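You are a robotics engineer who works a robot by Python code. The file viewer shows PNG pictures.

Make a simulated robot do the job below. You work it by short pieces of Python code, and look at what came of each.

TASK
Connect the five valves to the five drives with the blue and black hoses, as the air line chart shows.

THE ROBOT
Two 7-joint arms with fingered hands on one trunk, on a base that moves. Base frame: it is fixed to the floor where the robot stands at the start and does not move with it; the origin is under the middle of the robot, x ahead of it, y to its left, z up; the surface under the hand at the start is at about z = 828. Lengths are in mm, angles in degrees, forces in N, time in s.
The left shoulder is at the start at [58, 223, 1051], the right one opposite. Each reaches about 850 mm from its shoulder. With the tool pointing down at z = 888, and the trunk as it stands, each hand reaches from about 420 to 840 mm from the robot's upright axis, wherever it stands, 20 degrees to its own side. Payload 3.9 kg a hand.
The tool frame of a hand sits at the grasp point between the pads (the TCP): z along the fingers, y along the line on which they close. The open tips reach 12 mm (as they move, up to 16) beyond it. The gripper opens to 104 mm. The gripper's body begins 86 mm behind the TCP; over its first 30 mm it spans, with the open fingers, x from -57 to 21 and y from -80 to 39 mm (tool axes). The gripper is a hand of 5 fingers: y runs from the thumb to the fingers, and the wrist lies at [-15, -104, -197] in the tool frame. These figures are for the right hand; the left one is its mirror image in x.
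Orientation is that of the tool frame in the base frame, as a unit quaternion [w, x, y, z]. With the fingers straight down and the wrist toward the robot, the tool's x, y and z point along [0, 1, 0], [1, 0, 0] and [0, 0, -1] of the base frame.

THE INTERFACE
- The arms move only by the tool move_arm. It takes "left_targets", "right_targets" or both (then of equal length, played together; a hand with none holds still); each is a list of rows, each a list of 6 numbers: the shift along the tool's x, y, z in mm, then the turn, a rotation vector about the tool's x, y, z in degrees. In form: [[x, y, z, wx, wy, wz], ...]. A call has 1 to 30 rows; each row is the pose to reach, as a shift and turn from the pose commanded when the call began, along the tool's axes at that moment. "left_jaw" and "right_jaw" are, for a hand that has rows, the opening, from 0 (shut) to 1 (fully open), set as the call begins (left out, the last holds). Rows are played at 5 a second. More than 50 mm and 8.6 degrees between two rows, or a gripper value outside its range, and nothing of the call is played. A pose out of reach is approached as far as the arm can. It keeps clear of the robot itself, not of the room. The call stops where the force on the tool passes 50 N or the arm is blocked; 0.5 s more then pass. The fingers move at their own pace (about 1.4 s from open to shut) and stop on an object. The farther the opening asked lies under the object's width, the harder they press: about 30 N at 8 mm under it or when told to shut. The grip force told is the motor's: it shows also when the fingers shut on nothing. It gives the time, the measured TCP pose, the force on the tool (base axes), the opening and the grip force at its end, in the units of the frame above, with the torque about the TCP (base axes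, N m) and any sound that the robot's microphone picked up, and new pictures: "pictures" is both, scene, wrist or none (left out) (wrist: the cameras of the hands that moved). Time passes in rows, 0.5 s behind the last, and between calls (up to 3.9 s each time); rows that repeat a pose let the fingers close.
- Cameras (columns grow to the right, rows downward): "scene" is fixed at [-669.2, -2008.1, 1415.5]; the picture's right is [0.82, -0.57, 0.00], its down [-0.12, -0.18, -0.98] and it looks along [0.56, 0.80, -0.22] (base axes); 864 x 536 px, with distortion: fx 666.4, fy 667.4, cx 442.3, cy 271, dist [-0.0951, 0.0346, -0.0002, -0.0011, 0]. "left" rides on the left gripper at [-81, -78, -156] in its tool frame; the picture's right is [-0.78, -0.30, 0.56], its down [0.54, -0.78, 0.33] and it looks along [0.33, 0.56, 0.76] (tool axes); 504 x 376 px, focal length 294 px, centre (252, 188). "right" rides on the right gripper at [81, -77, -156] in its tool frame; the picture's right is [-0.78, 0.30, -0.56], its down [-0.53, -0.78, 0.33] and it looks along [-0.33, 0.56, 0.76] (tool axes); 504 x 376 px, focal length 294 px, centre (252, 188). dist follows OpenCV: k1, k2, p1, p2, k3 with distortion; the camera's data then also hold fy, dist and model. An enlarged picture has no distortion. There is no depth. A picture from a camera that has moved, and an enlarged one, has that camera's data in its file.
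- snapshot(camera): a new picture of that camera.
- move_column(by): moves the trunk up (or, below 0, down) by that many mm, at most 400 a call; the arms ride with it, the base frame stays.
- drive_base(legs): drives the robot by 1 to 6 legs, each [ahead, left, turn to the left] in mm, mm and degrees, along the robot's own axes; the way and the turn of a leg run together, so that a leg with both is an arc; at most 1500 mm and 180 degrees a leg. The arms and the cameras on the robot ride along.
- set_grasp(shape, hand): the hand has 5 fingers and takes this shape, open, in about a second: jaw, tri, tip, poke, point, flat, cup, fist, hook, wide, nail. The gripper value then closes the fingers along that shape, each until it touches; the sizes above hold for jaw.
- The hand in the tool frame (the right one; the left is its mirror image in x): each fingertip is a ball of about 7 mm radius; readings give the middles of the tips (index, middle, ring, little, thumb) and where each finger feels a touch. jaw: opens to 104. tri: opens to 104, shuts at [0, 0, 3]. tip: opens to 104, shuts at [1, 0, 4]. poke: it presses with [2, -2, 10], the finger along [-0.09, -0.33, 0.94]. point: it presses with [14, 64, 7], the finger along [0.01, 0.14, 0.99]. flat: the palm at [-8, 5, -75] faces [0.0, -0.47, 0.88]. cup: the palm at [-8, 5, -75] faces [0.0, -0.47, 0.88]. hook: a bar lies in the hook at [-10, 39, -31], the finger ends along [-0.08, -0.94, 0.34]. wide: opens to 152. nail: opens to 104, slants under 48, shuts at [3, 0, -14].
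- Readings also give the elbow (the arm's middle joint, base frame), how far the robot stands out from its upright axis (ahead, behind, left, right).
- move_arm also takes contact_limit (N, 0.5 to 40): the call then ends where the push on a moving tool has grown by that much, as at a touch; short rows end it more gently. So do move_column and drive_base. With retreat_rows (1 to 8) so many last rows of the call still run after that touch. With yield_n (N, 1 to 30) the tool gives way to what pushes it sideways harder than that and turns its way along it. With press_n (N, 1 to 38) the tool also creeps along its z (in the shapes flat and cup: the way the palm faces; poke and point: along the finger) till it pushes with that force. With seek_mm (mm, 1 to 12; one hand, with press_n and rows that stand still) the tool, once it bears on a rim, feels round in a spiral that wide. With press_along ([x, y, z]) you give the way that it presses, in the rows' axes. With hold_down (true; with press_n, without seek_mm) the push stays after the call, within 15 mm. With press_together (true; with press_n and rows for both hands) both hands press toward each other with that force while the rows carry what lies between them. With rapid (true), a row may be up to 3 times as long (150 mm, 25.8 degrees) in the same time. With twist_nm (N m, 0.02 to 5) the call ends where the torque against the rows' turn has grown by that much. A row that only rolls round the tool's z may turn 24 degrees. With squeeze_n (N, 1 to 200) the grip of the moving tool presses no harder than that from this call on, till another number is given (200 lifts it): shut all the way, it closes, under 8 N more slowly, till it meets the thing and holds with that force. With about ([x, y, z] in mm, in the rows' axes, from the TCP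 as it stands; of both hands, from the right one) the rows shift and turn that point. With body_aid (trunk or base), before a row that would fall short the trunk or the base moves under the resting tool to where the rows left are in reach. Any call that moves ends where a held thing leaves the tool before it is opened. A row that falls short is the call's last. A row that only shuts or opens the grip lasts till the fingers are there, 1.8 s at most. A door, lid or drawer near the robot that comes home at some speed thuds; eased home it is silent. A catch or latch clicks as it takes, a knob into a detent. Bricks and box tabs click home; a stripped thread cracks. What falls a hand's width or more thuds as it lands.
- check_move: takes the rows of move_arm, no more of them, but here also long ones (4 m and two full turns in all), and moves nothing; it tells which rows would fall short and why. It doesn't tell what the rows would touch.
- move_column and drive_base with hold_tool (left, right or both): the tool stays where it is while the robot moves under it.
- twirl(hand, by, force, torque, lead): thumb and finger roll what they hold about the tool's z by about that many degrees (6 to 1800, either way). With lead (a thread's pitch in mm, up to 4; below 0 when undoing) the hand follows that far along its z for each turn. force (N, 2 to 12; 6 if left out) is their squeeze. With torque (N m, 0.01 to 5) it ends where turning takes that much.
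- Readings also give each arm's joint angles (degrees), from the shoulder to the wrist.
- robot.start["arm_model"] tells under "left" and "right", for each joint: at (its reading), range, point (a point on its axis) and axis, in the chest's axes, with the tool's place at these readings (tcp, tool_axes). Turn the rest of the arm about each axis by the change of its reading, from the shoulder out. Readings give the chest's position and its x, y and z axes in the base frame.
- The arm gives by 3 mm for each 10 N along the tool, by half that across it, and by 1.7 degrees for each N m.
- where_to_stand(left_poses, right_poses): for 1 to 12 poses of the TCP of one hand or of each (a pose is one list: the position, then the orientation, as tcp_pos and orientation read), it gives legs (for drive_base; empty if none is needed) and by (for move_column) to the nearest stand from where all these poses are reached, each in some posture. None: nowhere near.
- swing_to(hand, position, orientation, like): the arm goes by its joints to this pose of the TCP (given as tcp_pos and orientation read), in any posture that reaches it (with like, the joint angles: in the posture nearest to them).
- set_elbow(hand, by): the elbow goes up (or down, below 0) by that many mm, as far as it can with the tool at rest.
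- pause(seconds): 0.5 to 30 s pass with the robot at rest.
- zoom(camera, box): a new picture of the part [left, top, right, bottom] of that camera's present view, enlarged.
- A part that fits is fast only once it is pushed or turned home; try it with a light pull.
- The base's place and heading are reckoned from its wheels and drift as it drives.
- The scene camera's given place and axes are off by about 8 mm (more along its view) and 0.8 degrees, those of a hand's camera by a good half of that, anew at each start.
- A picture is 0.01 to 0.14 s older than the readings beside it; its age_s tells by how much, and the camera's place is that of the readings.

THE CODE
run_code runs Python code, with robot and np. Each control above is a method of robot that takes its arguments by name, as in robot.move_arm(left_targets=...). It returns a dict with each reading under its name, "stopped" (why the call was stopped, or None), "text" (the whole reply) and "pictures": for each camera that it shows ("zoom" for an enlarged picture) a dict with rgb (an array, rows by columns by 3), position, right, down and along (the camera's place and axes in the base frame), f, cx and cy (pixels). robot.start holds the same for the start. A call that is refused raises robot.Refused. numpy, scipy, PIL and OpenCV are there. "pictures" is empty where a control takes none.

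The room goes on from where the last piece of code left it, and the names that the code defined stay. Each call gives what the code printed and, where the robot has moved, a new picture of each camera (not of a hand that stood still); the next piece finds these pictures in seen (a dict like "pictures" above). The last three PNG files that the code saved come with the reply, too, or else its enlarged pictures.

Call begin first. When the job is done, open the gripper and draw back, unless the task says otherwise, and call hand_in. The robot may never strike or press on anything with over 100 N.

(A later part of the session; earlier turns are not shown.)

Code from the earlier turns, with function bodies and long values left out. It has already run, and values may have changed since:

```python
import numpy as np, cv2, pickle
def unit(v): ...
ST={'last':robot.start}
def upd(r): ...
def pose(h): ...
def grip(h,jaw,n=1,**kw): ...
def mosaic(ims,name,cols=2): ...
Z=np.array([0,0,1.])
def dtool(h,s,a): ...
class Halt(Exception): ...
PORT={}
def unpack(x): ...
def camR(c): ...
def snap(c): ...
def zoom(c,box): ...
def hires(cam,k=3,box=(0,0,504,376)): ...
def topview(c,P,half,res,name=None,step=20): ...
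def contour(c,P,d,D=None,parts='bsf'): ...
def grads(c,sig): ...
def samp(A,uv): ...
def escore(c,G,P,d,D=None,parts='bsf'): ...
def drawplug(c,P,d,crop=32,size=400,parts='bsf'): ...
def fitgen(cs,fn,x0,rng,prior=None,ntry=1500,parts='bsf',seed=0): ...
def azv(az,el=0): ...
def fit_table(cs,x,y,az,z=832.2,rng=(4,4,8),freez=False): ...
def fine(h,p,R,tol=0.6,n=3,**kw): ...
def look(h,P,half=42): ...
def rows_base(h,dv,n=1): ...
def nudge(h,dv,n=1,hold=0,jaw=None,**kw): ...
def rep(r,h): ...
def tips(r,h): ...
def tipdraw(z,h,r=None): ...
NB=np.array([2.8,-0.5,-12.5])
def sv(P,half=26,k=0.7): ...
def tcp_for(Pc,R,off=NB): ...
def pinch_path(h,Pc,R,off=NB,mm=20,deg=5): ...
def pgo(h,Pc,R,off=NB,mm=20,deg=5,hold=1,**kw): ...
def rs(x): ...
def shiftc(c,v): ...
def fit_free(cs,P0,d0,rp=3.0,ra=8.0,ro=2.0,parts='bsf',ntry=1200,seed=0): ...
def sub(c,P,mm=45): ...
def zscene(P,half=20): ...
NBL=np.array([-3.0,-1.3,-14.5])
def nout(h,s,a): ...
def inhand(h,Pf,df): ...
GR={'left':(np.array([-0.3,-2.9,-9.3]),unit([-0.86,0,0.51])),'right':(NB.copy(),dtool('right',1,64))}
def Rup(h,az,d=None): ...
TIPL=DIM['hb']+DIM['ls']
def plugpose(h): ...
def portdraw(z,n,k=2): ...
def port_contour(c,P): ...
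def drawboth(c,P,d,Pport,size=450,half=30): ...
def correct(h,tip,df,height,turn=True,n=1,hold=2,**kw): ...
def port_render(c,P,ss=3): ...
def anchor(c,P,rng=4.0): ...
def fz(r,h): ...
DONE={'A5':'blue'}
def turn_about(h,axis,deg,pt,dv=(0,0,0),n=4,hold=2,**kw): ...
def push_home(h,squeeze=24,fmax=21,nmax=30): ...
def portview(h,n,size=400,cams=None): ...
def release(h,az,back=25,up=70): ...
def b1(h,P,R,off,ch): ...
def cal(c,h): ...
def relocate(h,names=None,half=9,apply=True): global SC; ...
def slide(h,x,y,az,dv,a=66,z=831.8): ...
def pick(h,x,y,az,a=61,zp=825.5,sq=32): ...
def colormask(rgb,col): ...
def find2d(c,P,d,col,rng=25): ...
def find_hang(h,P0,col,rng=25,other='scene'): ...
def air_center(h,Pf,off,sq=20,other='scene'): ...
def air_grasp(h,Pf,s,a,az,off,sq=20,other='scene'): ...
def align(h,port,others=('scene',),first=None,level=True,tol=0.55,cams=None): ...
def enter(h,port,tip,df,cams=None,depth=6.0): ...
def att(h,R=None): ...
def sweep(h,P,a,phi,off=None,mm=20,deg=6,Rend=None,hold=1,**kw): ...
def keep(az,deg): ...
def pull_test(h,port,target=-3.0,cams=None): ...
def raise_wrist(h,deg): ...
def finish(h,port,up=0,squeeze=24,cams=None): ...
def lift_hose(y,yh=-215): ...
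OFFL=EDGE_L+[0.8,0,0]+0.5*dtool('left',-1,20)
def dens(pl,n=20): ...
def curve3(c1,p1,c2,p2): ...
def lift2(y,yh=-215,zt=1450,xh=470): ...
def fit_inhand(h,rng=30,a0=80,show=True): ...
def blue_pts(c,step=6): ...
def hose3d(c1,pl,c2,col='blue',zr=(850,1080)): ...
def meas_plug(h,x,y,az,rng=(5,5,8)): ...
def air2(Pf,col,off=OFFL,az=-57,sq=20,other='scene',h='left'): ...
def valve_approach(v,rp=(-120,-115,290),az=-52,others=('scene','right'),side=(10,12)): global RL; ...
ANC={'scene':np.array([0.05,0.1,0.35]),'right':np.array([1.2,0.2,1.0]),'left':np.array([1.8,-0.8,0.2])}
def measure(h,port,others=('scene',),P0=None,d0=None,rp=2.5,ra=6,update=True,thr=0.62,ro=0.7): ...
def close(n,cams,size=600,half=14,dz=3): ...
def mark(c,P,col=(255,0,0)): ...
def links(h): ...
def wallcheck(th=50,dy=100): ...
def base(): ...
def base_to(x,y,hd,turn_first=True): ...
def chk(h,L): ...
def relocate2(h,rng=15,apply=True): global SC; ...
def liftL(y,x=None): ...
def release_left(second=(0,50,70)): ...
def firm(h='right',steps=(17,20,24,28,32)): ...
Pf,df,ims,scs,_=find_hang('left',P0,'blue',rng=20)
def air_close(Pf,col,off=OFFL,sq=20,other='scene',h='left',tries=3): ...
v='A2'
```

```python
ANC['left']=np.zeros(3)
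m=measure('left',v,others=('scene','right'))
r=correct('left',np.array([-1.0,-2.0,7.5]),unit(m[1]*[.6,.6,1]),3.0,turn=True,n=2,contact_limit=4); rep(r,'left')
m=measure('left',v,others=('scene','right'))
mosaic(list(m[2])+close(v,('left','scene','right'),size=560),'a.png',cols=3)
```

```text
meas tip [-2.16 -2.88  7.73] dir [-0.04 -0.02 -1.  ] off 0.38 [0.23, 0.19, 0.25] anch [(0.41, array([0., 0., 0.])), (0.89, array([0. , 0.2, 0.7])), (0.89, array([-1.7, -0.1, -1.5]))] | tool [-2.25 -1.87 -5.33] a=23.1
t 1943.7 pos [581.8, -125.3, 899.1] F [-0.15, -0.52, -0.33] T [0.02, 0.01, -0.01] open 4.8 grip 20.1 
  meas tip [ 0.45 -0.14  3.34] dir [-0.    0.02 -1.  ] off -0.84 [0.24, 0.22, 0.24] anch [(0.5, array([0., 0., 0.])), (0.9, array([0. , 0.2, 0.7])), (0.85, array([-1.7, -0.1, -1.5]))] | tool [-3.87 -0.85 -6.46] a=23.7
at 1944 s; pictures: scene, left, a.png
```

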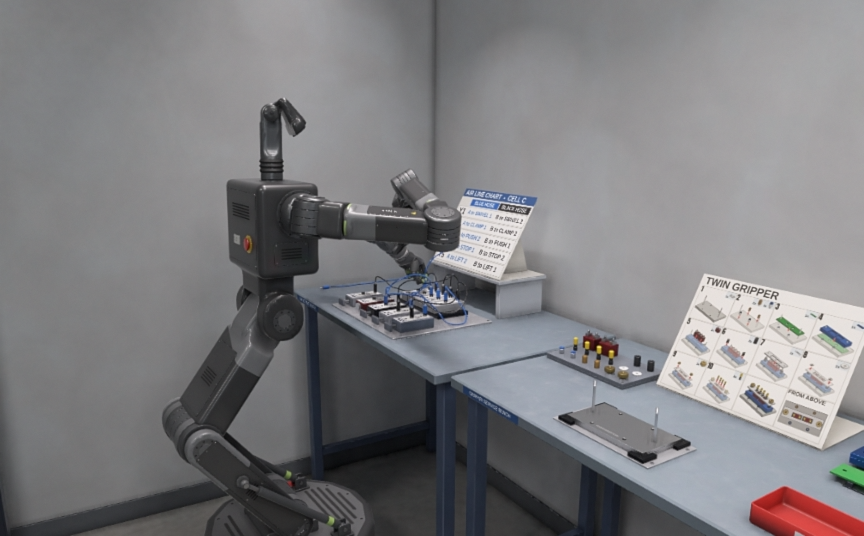

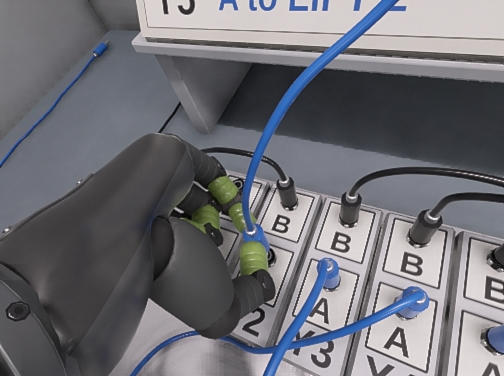

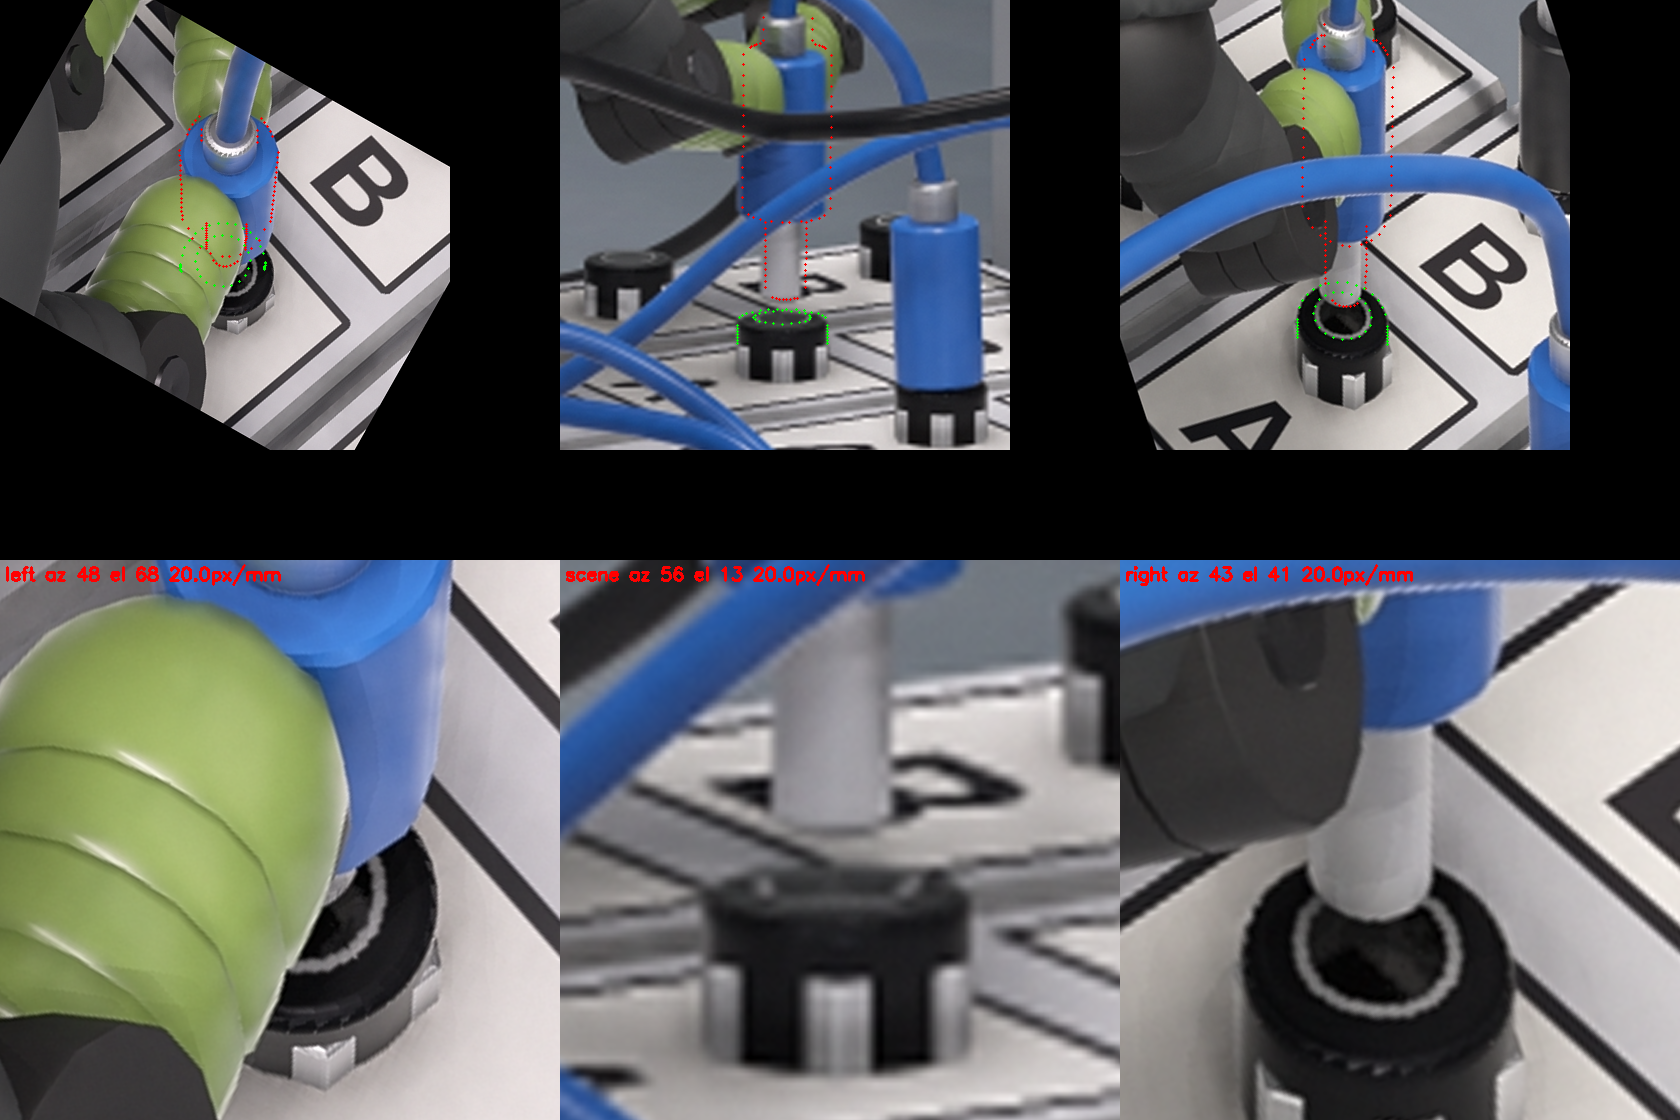

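```python
r=enter('left',v,np.array([0.3,0.5,3.3]),unit([0.0,0.0,-1]),cams=('scene','right'))
mosaic(close(v,('left','scene','right'),size=560,half=18,dz=6),'b.png',cols=3)
```

```text
enter -1.3:0.1,-0.2,0.1 | 0.7:-0.0,0.0,0.3 | 2.7:0.0,-0.3,0.5 | 4.7:0.9,0.2,2.1 | 6.0:-0.7,0.3,2.8
   tips [-3.7, 9.3, -13.0] [-3.4, -11.6, -15.3] touch [[-3.8, 5.6, -11.2], None, None, None, [-3.8, -7.8, -11.0]]
at 1947 s; pictures: scene, left, b.png
```

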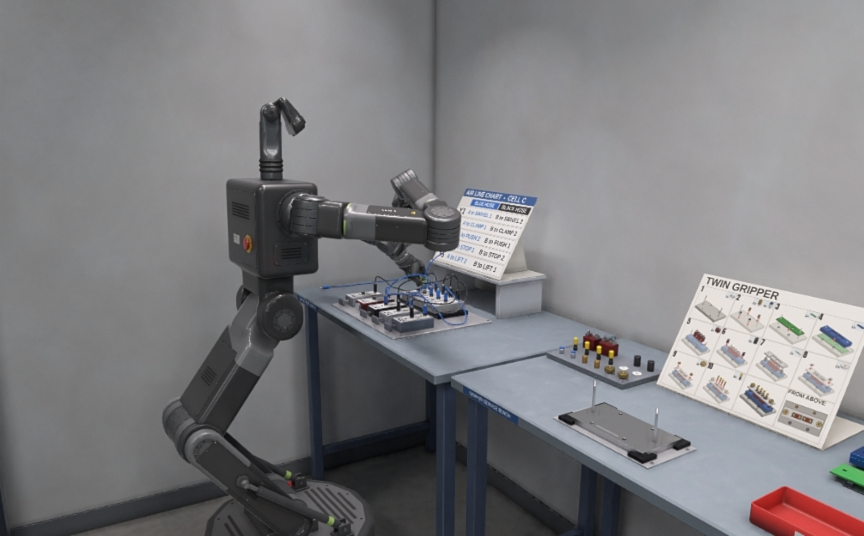

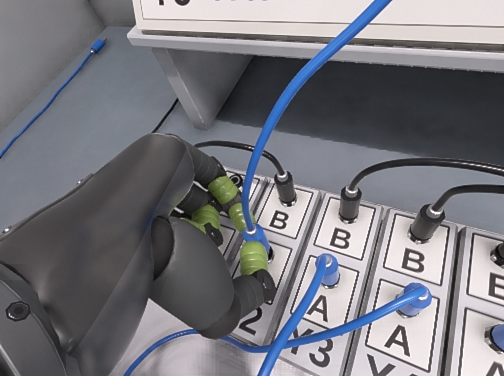

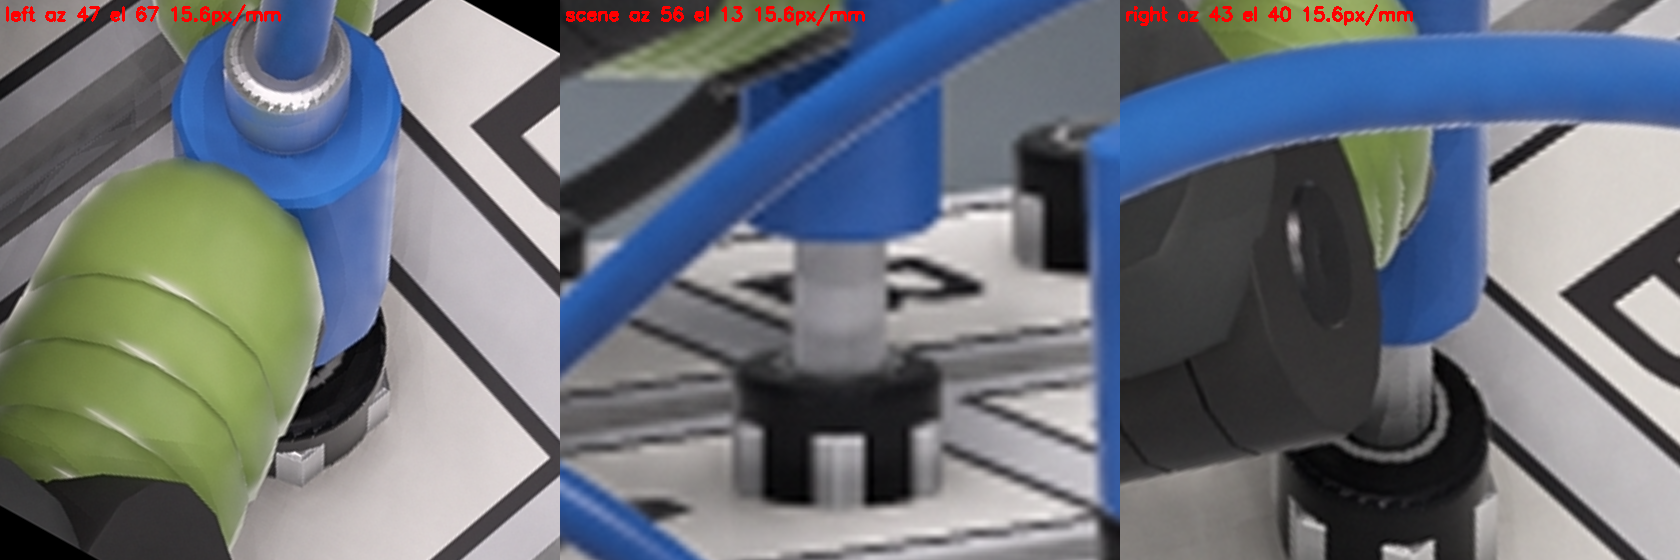

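```python
s=push_home('left',22); print(s)
mosaic(close(v,('left','scene','right'),size=560,half=18,dz=6),'b.png',cols=3)
```

```text
push 891.8/-0.6,-0.1,4.8/5.3 | 889.0/-0.7,0.5,4.2/5.3 | 889.0/-0.6,0.1,6.0/5.4 | 887.9/-0.1,0.7,9.0/5.9 | 886.6/-0.5,0.6,10.5/5.8 | 886.3/0.4,1.1,11.2/6.4 | 885.9/-0.7,0.5,12.3/6.3 | 882.3/0.6,0.2,10.0/6.3 | heard: snap | 881.5/0.2,1.2,11.1/6.3 | 881.3/0.3,-0.2,13.7/6.4
   tips [-3.8, 8.9, -14.3] [-2.7, -13.0, -14.7] touch [[-3.6, 4.1, -10.0], None, None, None, [-4.3, -8.0, -9.9]]
True
at 1955 s; pictures: scene, left, b.png
```

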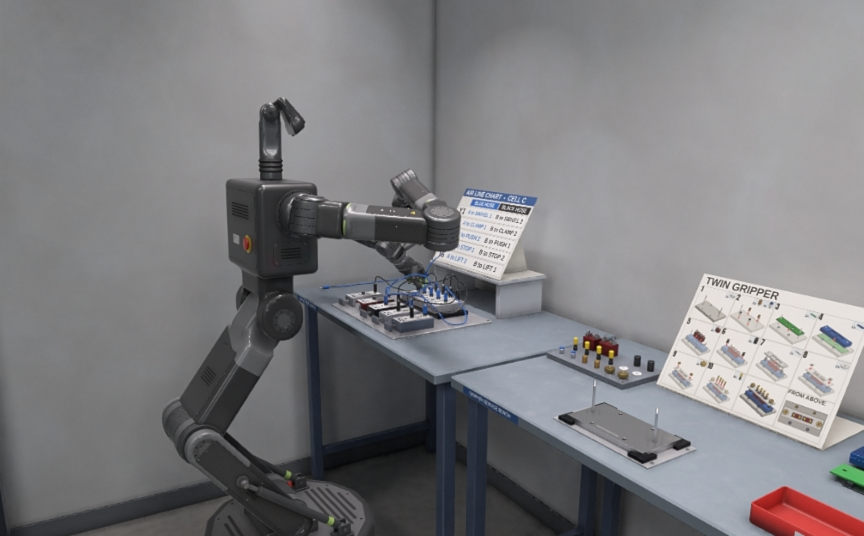

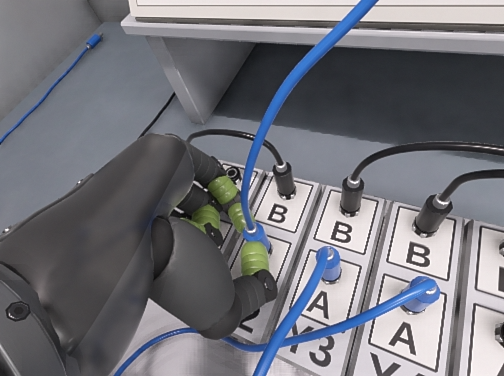

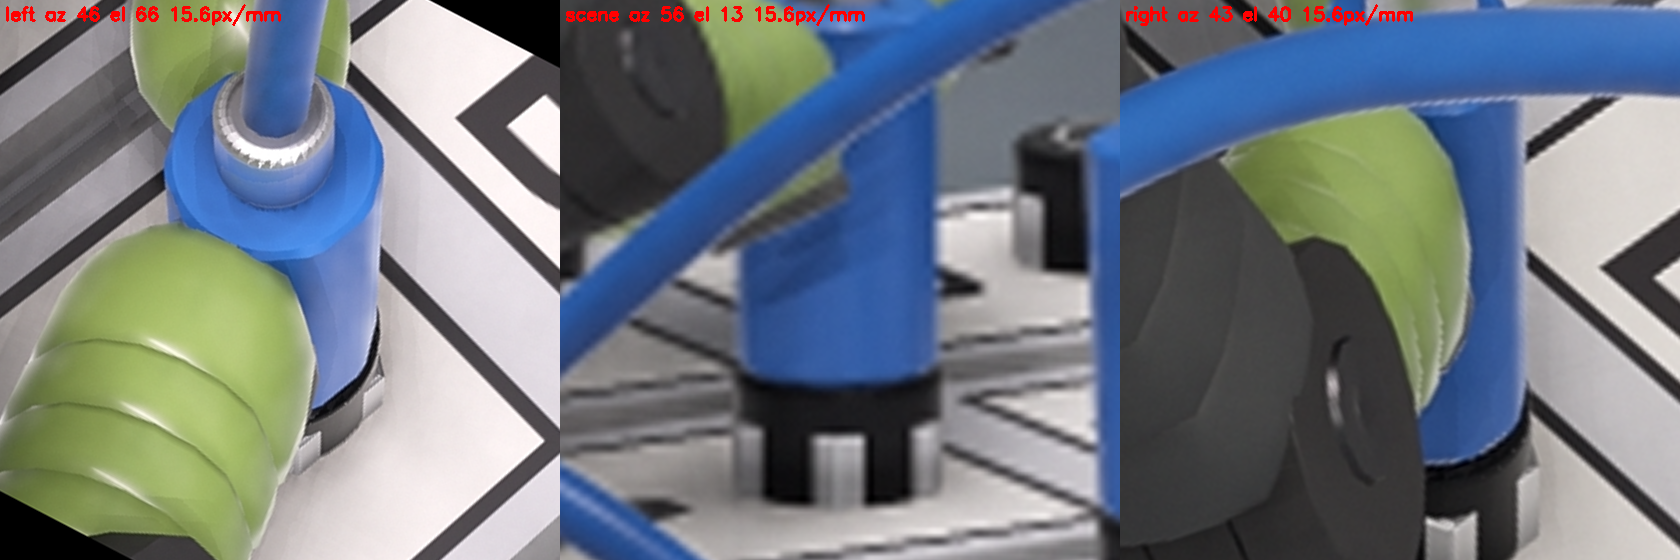

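```python
DONE[v]='blue'
release_left()
sweep('left',[540,30,1050],0,40,off=NBL)
sweep('left',[440,125,1000],57,-60,off=NBL,jaw=0.3)
print(np.round(links('left')))
t,im=fit_inhand('right',a0=80)
mosaic([im,snap('left')['rgb']],'a.png',cols=2)
```

```text
t 1955.9 pos [581.1, -125.9, 881.8] F [0.0, -1.81, 3.75] T [0.05, 0.02, -0.01] open 5.9 grip 21.8 
t 1958.5 pos [580.7, -117.7, 888.3] F [0.5, 1.3, 0.4] T [-0.03, -0.02, 0.03] open 16.9 grip 0.1 
t 1959.9 pos [580.7, -97.9, 899.1] F [0.0, 0.8, 0.3] T [0.03, -0.01, -0.01] open 16.9 grip 0.1 
t 1963.8 pos [580.5, -47.4, 969.4] F [-0.5, 0.1, -0.5] T [-0.02, 0.01, 0.04] open 16.9 grip 0.0 
t 1968.2 pos [541.7, 29.5, 1033.4] F [-0.9, -0.1, -0.5] T [0.0, -0.03, -0.01] open 16.9 grip 0.0 
   J [92.2, 58.0, -88.3, 87.7, 104.4, -57.7, -23.4] elbow [210.3, 254.4, 1218.0]
t 1972.8 pos [446.3, 113.2, 996.2] F [-0.9, 0.3, -0.2] T [-0.01, -0.01, -0.01] open 31.2 grip 0.1 
   J [65.0, 66.5, -68.9, 67.3, 144.4, -98.1, -170.0] elbow [158.5, 277.4, 1155.1]
[[  20.  -10. 1213.]
 [ 158.  282. 1154.]
 [ 458.  302. 1117.]
 [ 446.  113.  996.]
 [ 427.  304. 1013.]]
  inhand [  5.    -1.2  -10.46  79.66   1.28] 0.26
at 1973 s; pictures: scene, left, a.png
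```

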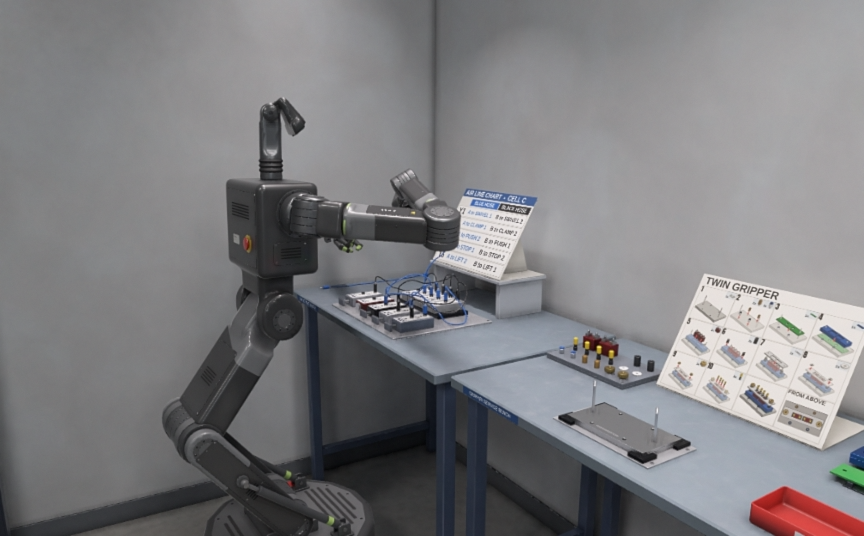

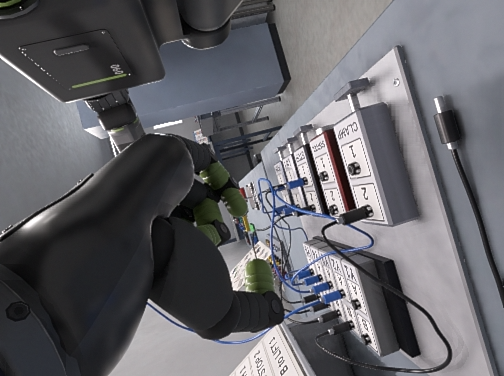

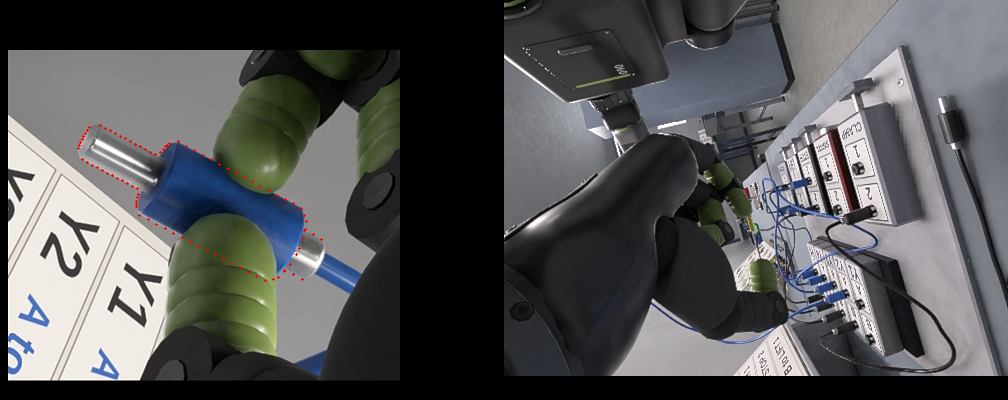

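```python
p='CLAMP1'
GR['right']=(np.array(t[:3]),unit(dtool('right',1,t[3])))
o=GR['right'][0]
sweep('right',[425,-110,1080],66,5,off=o)
sweep('right',PORT[p]+[0,-20,TIPL+85],73,-6,off=o,contact_limit=4)
r=sweep('right',PORT[p]+[2,0,TIPL+14],75,-6,off=o,contact_limit=4)
if r['right_elbow'][2]<1060: r=upd(robot.set_elbow(hand='right',by=60)); print(r['right_elbow'])
m=measure('right',p,others=('left',))
mosaic(list(m[2])+[zscene(PORT[p]+[80,-50,60],60)['rgb'],snap('left')['rgb']],'a.png',cols=2)
```

```text
t 1975.3 pos [435.7, -108.8, 1079.8] F [-0.8, -1.0, 0.2] T [0.03, 0.02, -0.02] open 4.6 grip 13.3 
   J [69.6, 13.6, -78.6, 121.3, 13.8, -67.1, -12.1] elbow [318.9, -522.8, 1097.1]
t 1982.4 pos [427.5, -4.6, 983.7] F [0.7, 0.1, -0.1] T [0.02, 0.01, 0.0] open 4.8 grip 13.5 
   J [56.7, -9.0, -91.6, 95.5, -17.1, -72.7, -0.9] elbow [280.7, -392.6, 1031.0]
t 1985.9 pos [426.8, 15.5, 910.1] F [-0.3, 0.5, 0.1] T [-0.01, 0.01, 0.01] open 4.8 grip 14.0 
   J [45.8, -11.8, -93.2, 82.4, -30.9, -63.8, 2.4] elbow [240.2, -374.0, 986.1]
[276.1, -366.7, 1036.6]
  meas tip [ 1.89  0.86 14.42] dir [-0.06  0.   -1.  ] off -0.07 [0.28, 0.45] anch [(0.78, array([ 0.3, -0.8,  1.2])), (0.72, array([ 0.6, -0.4,  0.7]))] | tool [ 1.38 -2.02 -9.59] a=78.1
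at 1987 s; pictures: scene, right, a.png
```

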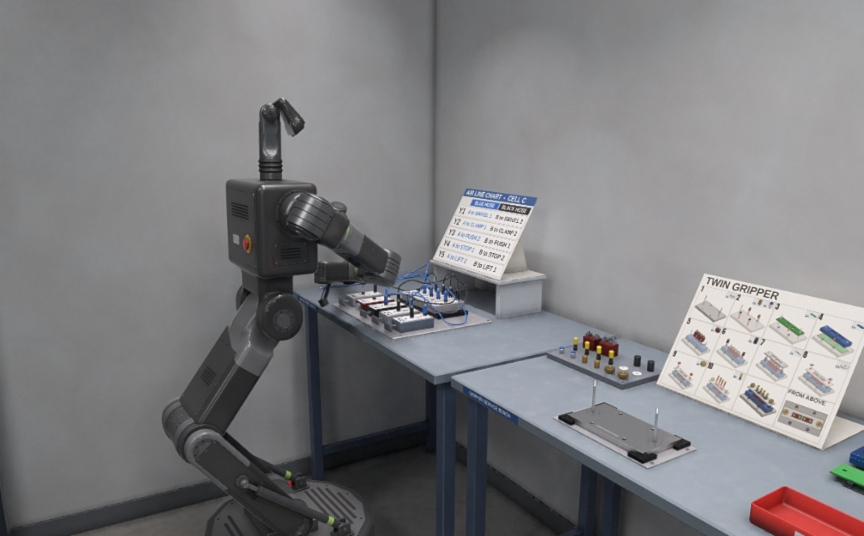

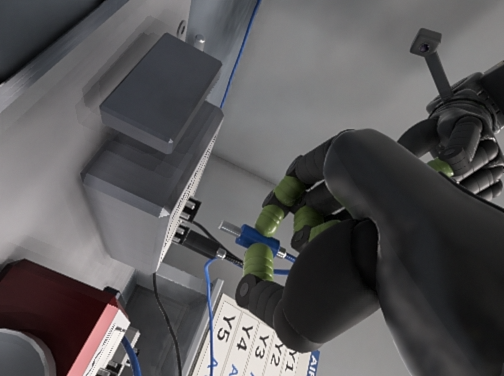

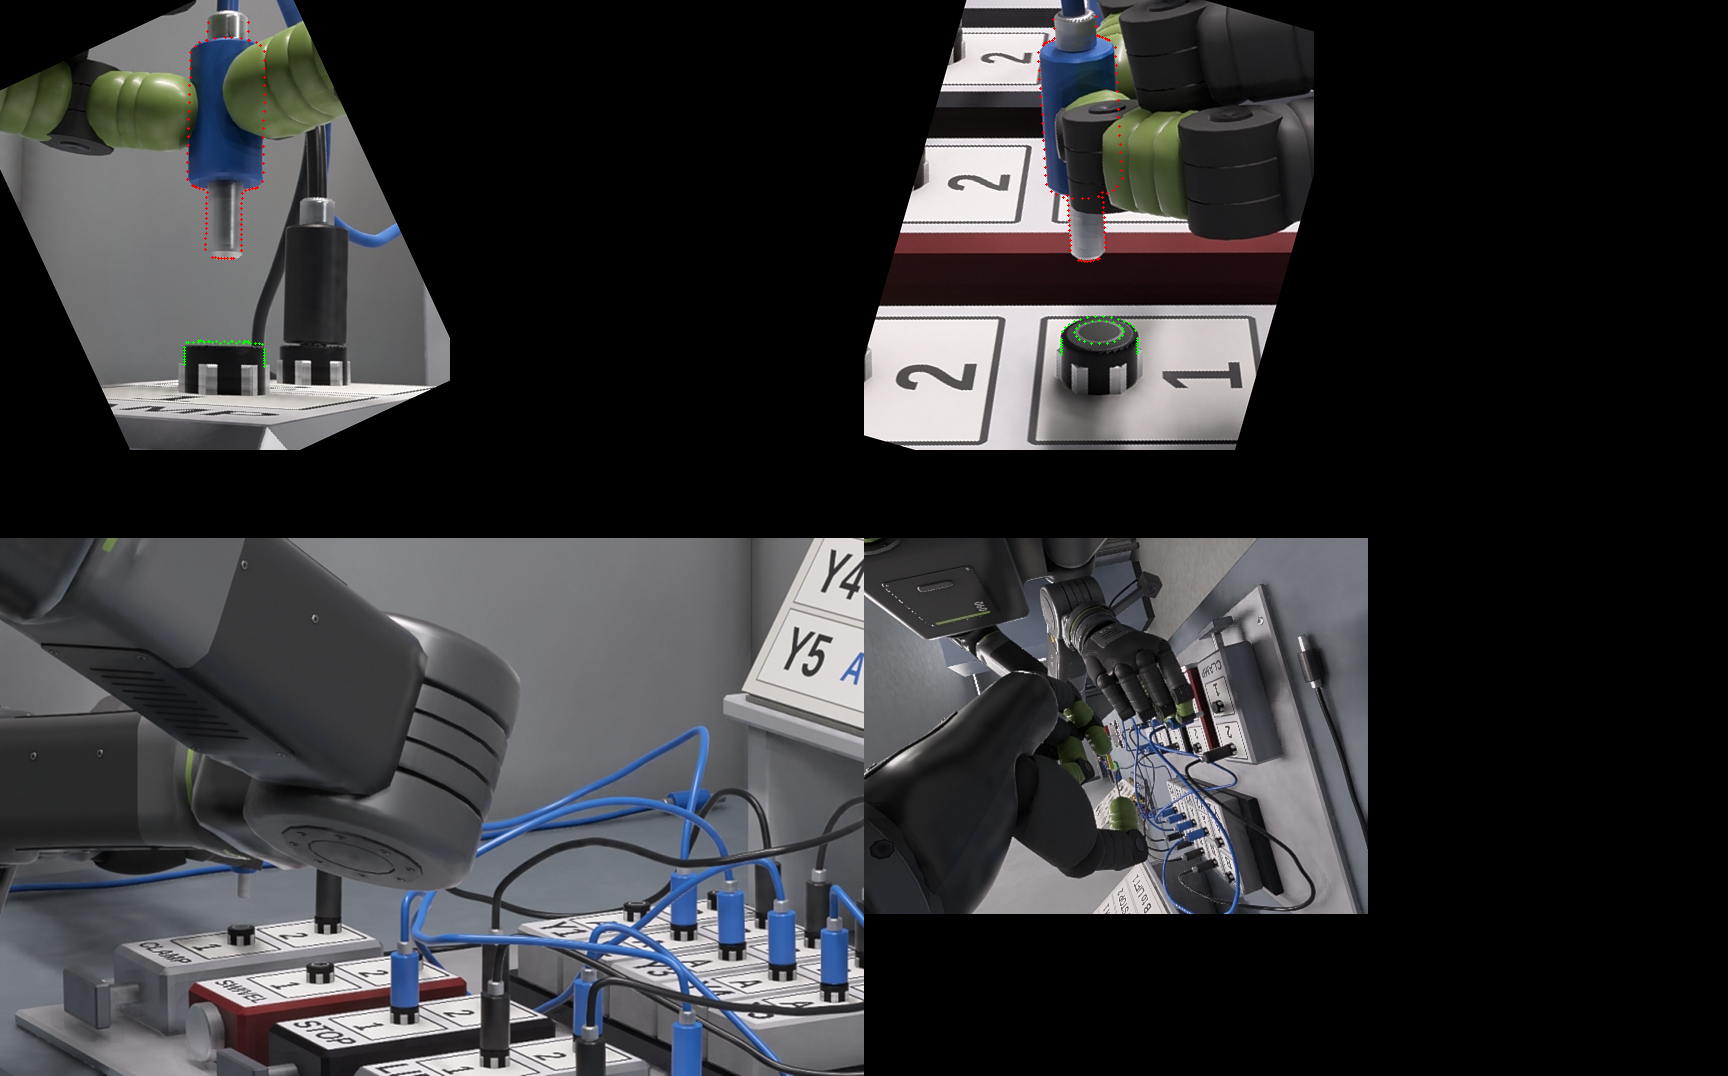

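```python
r=correct('right',m[0],unit(keep(-6,1.2)(m[1])),2.8,turn=True,n=2,contact_limit=4); rep(r,'right'); print(att('right'),r['right_elbow'])
m=measure('right',p,others=('left',))
print(snap('right')['position'])
mosaic(close(p,('right','left'),size=560),'a.png',cols=2)
```

```text
t 1988.0 pos [424.4, 13.1, 900.3] F [-0.21, 0.03, -0.59] T [-0.02, 0.0, 0.02] open 3.9 grip 12.6 
(np.float64(77.07243022400117), np.float64(-6.356536394923523)) [265.6, -366.3, 1020.7]
  meas tip [ 0.99 -2.72  2.64] dir [-0.02 -0.03 -1.  ] off -0.28 [0.26, 0.5] anch [(0.48, array([ 0.3, -0.8,  1.2])), (0.73, array([ 0.6, -0.4,  0.7]))] | tool [ 2.87 -2.68 -8.07] a=77.8
[251.71 -45.81 854.51]
at 1988 s; pictures: scene, right, a.png
```

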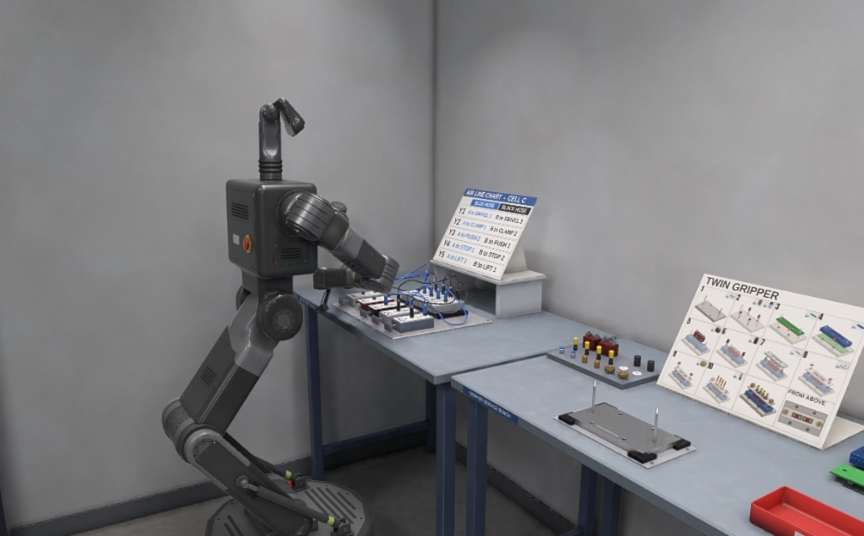

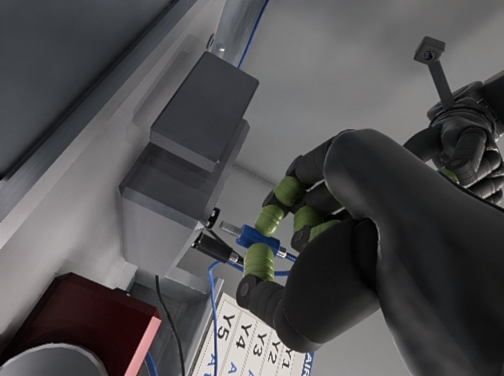

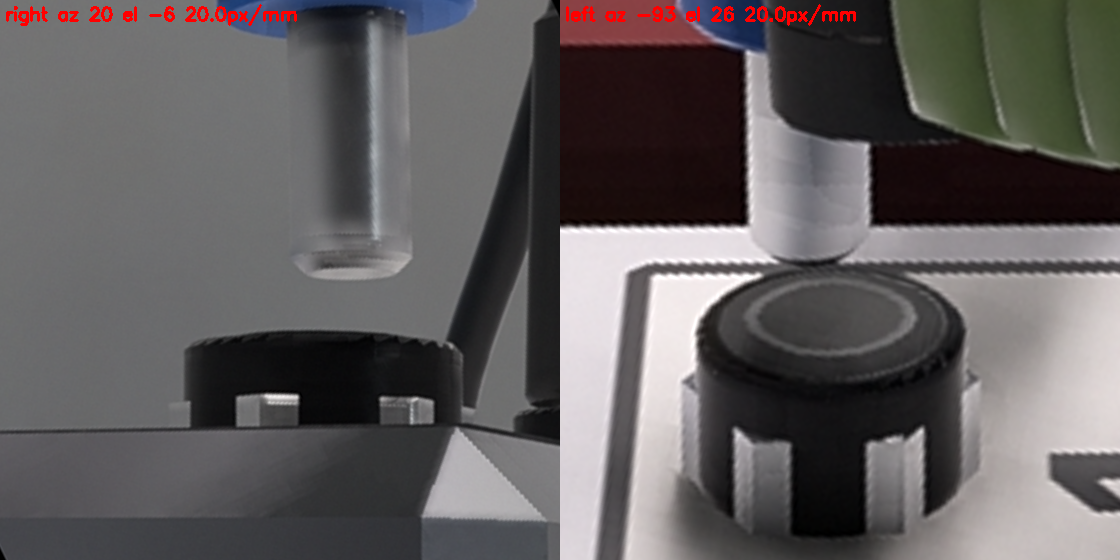

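```python
r=nudge('right',[-0.9,1.2,-1.3],n=2,hold=2,contact_limit=3); rep(r,'right')
mosaic(close(p,('right','left'),size=560),'a.png',cols=2)
```

```text
t 1989.1 pos [423.1, 13.1, 898.5] F [-0.16, 0.22, -0.6] T [0.0, -0.01, 0.0] open 3.9 grip 13.2
at 1989 s; pictures: scene, a.png
```

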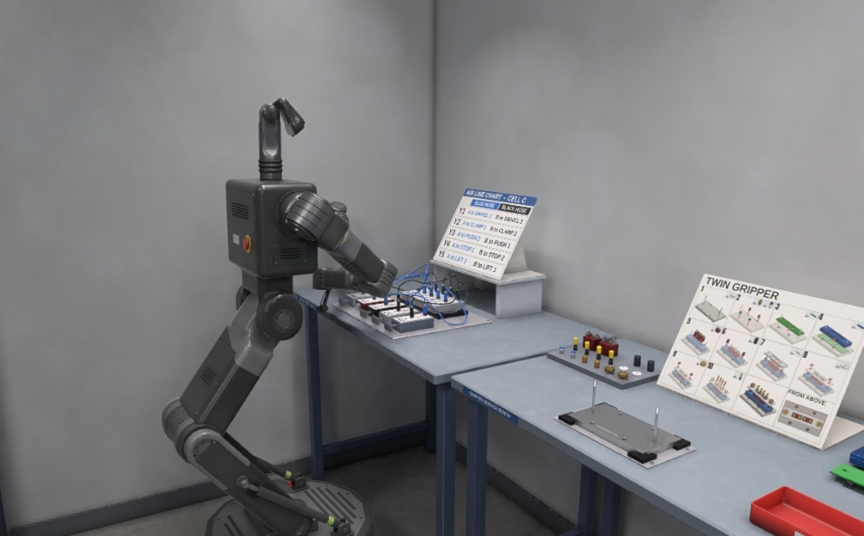

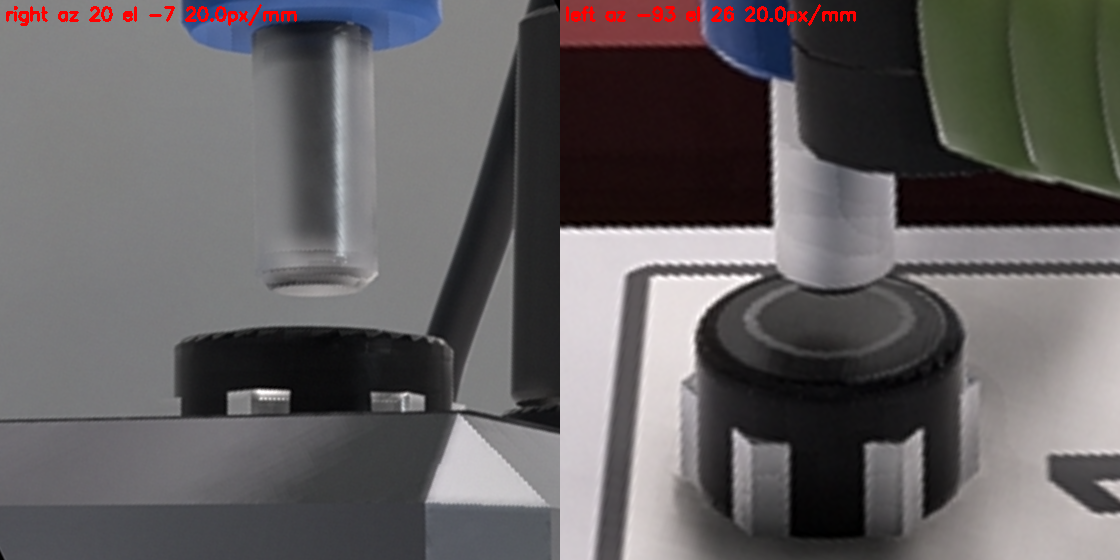

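```python
r=enter('right',p,np.array([-0.25,-0.3,2.4]),unit([-0.01,-0.005,-1]),cams=('right','left'))
print(snap('right')['position'],ST['last']['right_elbow'])
mosaic(close(p,('right','left'),size=560,half=20,dz=8),'b.png',cols=2)
```

```text
enter -0.4:0.1,0.4,-0.5 | 1.6:-0.3,-0.1,0.2 | 3.6:0.2,0.1,1.3 | 5.6:0.4,-0.1,3.1 | 6.0:-0.9,-2.1,4.6
   tips [4.5, 7.9, -12.7] [2.4, -11.6, -15.7] touch [[0.9, 5.1, -9.0], None, None, None, [3.3, -7.1, -8.4]]
[251.01 -44.82 845.72] [233.3, -373.5, 979.0]
at 1993 s; pictures: scene, right, b.png
```

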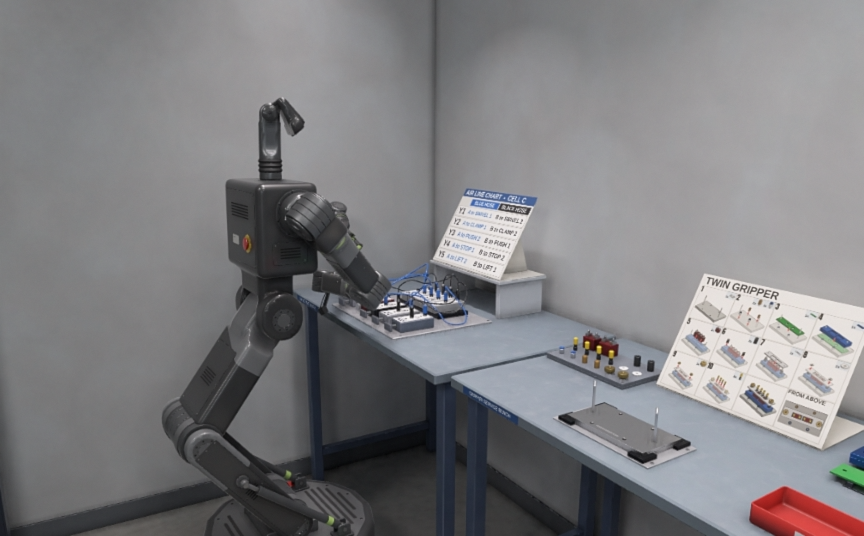

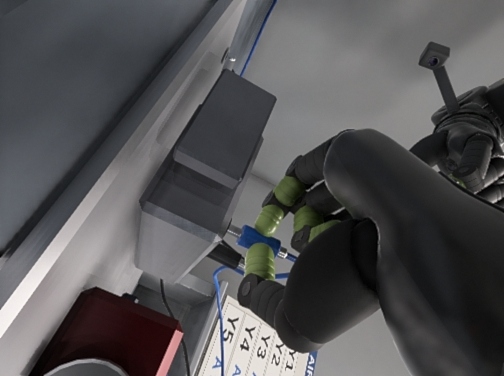

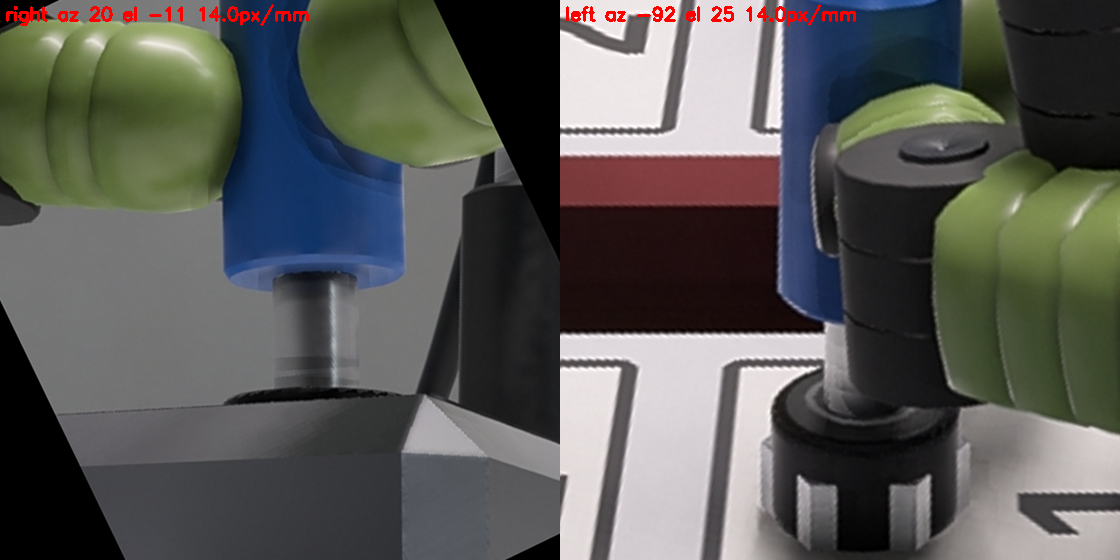

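```python
r=finish('right',p,up=7,cams=('right','left'))
print(ST['last']['right_elbow'])
```

```text
t 1993.8 pos [423.7, 15.0, 888.8] F [0.14, -1.99, 3.38] T [-0.03, 0.02, 0.03] open 3.9 grip 8.5 
t 1994.9 pos [423.2, 14.1, 886.8] F [0.91, -1.25, 3.6] T [-0.05, 0.01, 0.04] open 5.0 grip 8.3 
t 1996.0 pos [423.0, 12.9, 887.2] F [0.92, 0.31, 3.04] T [-0.01, -0.01, 0.0] open 5.0 grip 8.4 
   tips [3.9, 9.1, -13.6] [3.2, -12.3, -16.2] touch [[4.0, 5.7, -10.4], None, None, None, [4.7, -6.6, -9.6]]
  push 886.8/0.1,-0.3,5.4/4.1 | 885.3/0.1,-2.2,8.1/4.2 | 884.6/0.8,-1.1,10.1/4.2 | 884.0/0.2,-0.1,11.7/3.8 | 879.5/0.1,-0.4,11.0/3.8 | 879.9/0.6,-0.2,10.3/3.8 | heard: snap | 879.7/0.9,1.1,11.7/3.8 | 879.5/-0.0,-1.1,14.8/3.8
   tips [4.1, 9.1, -12.7] [1.8, -12.0, -15.5] touch [[1.3, 3.9, -8.9], None, None, None, [3.2, -7.7, -8.6]]
snap True
  pull ['6.7@0.3', '-0.8@0.1', '-3.4@1.3']
pull held True
[229.0, -378.0, 975.2]
at 2006 s; pictures: scene, right, a.png
```

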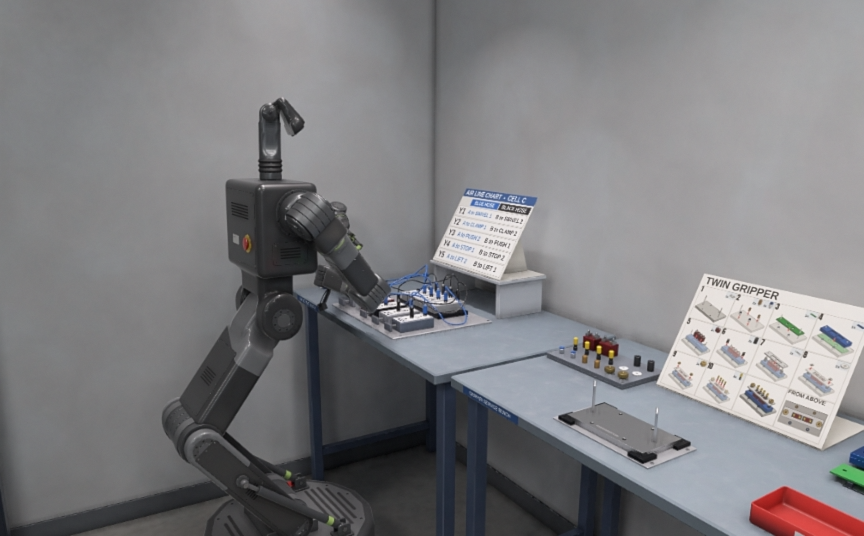

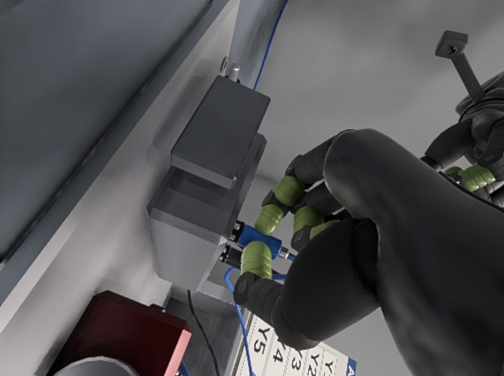

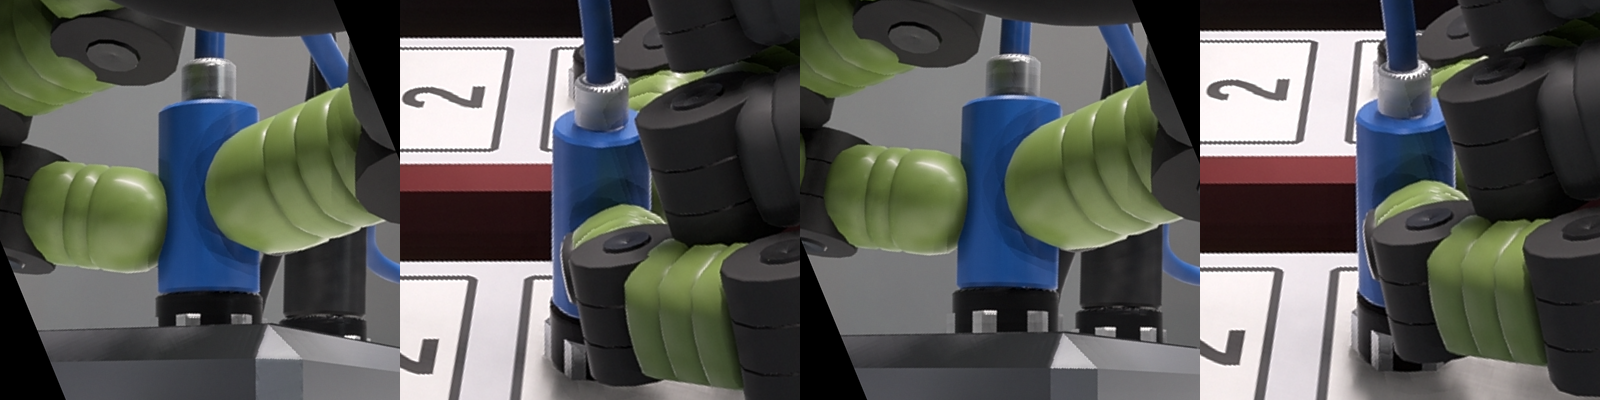

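```python
DONE[p]='blue'
release('right',-6)
sweep('right',[385,-60,1040],55,10,off=NB,contact_limit=6)
sweep('right',[440,-200,1100],30,10,off=NB)
mosaic([zscene([520,-80,900],60)['rgb'], snap('left')['rgb'], snap('right')['rgb']],'a.png',cols=2)
```

```text
t 2009.5 pos [398.6, 14.1, 891.2] F [-0.2, -0.2, 0.1] T [0.0, 0.01, 0.01] open 22.2 grip 0.0 
None
t 2010.8 pos [379.1, 15.7, 961.9] F [-0.8, 0.0, 0.5] T [-0.03, -0.01, 0.01] open 22.2 grip 0.0 
None
t 2015.7 pos [396.8, -57.3, 1034.7] F [0.6, 0.2, 0.1] T [-0.01, 0.0, 0.0] open 22.2 grip 0.0 
   J [65.4, 5.7, -78.8, 115.9, 20.6, -67.1, -13.0] elbow [314.2, -475.0, 1074.2]
t 2018.0 pos [449.3, -196.6, 1091.3] F [0.1, 0.8, 0.0] T [-0.01, -0.02, 0.02] open 22.2 grip 0.0 
   J [76.6, 25.1, -62.2, 109.4, 74.5, -69.0, -31.5] elbow [311.6, -583.8, 1148.5]
at 2018 s; pictures: scene, right, a.png
```

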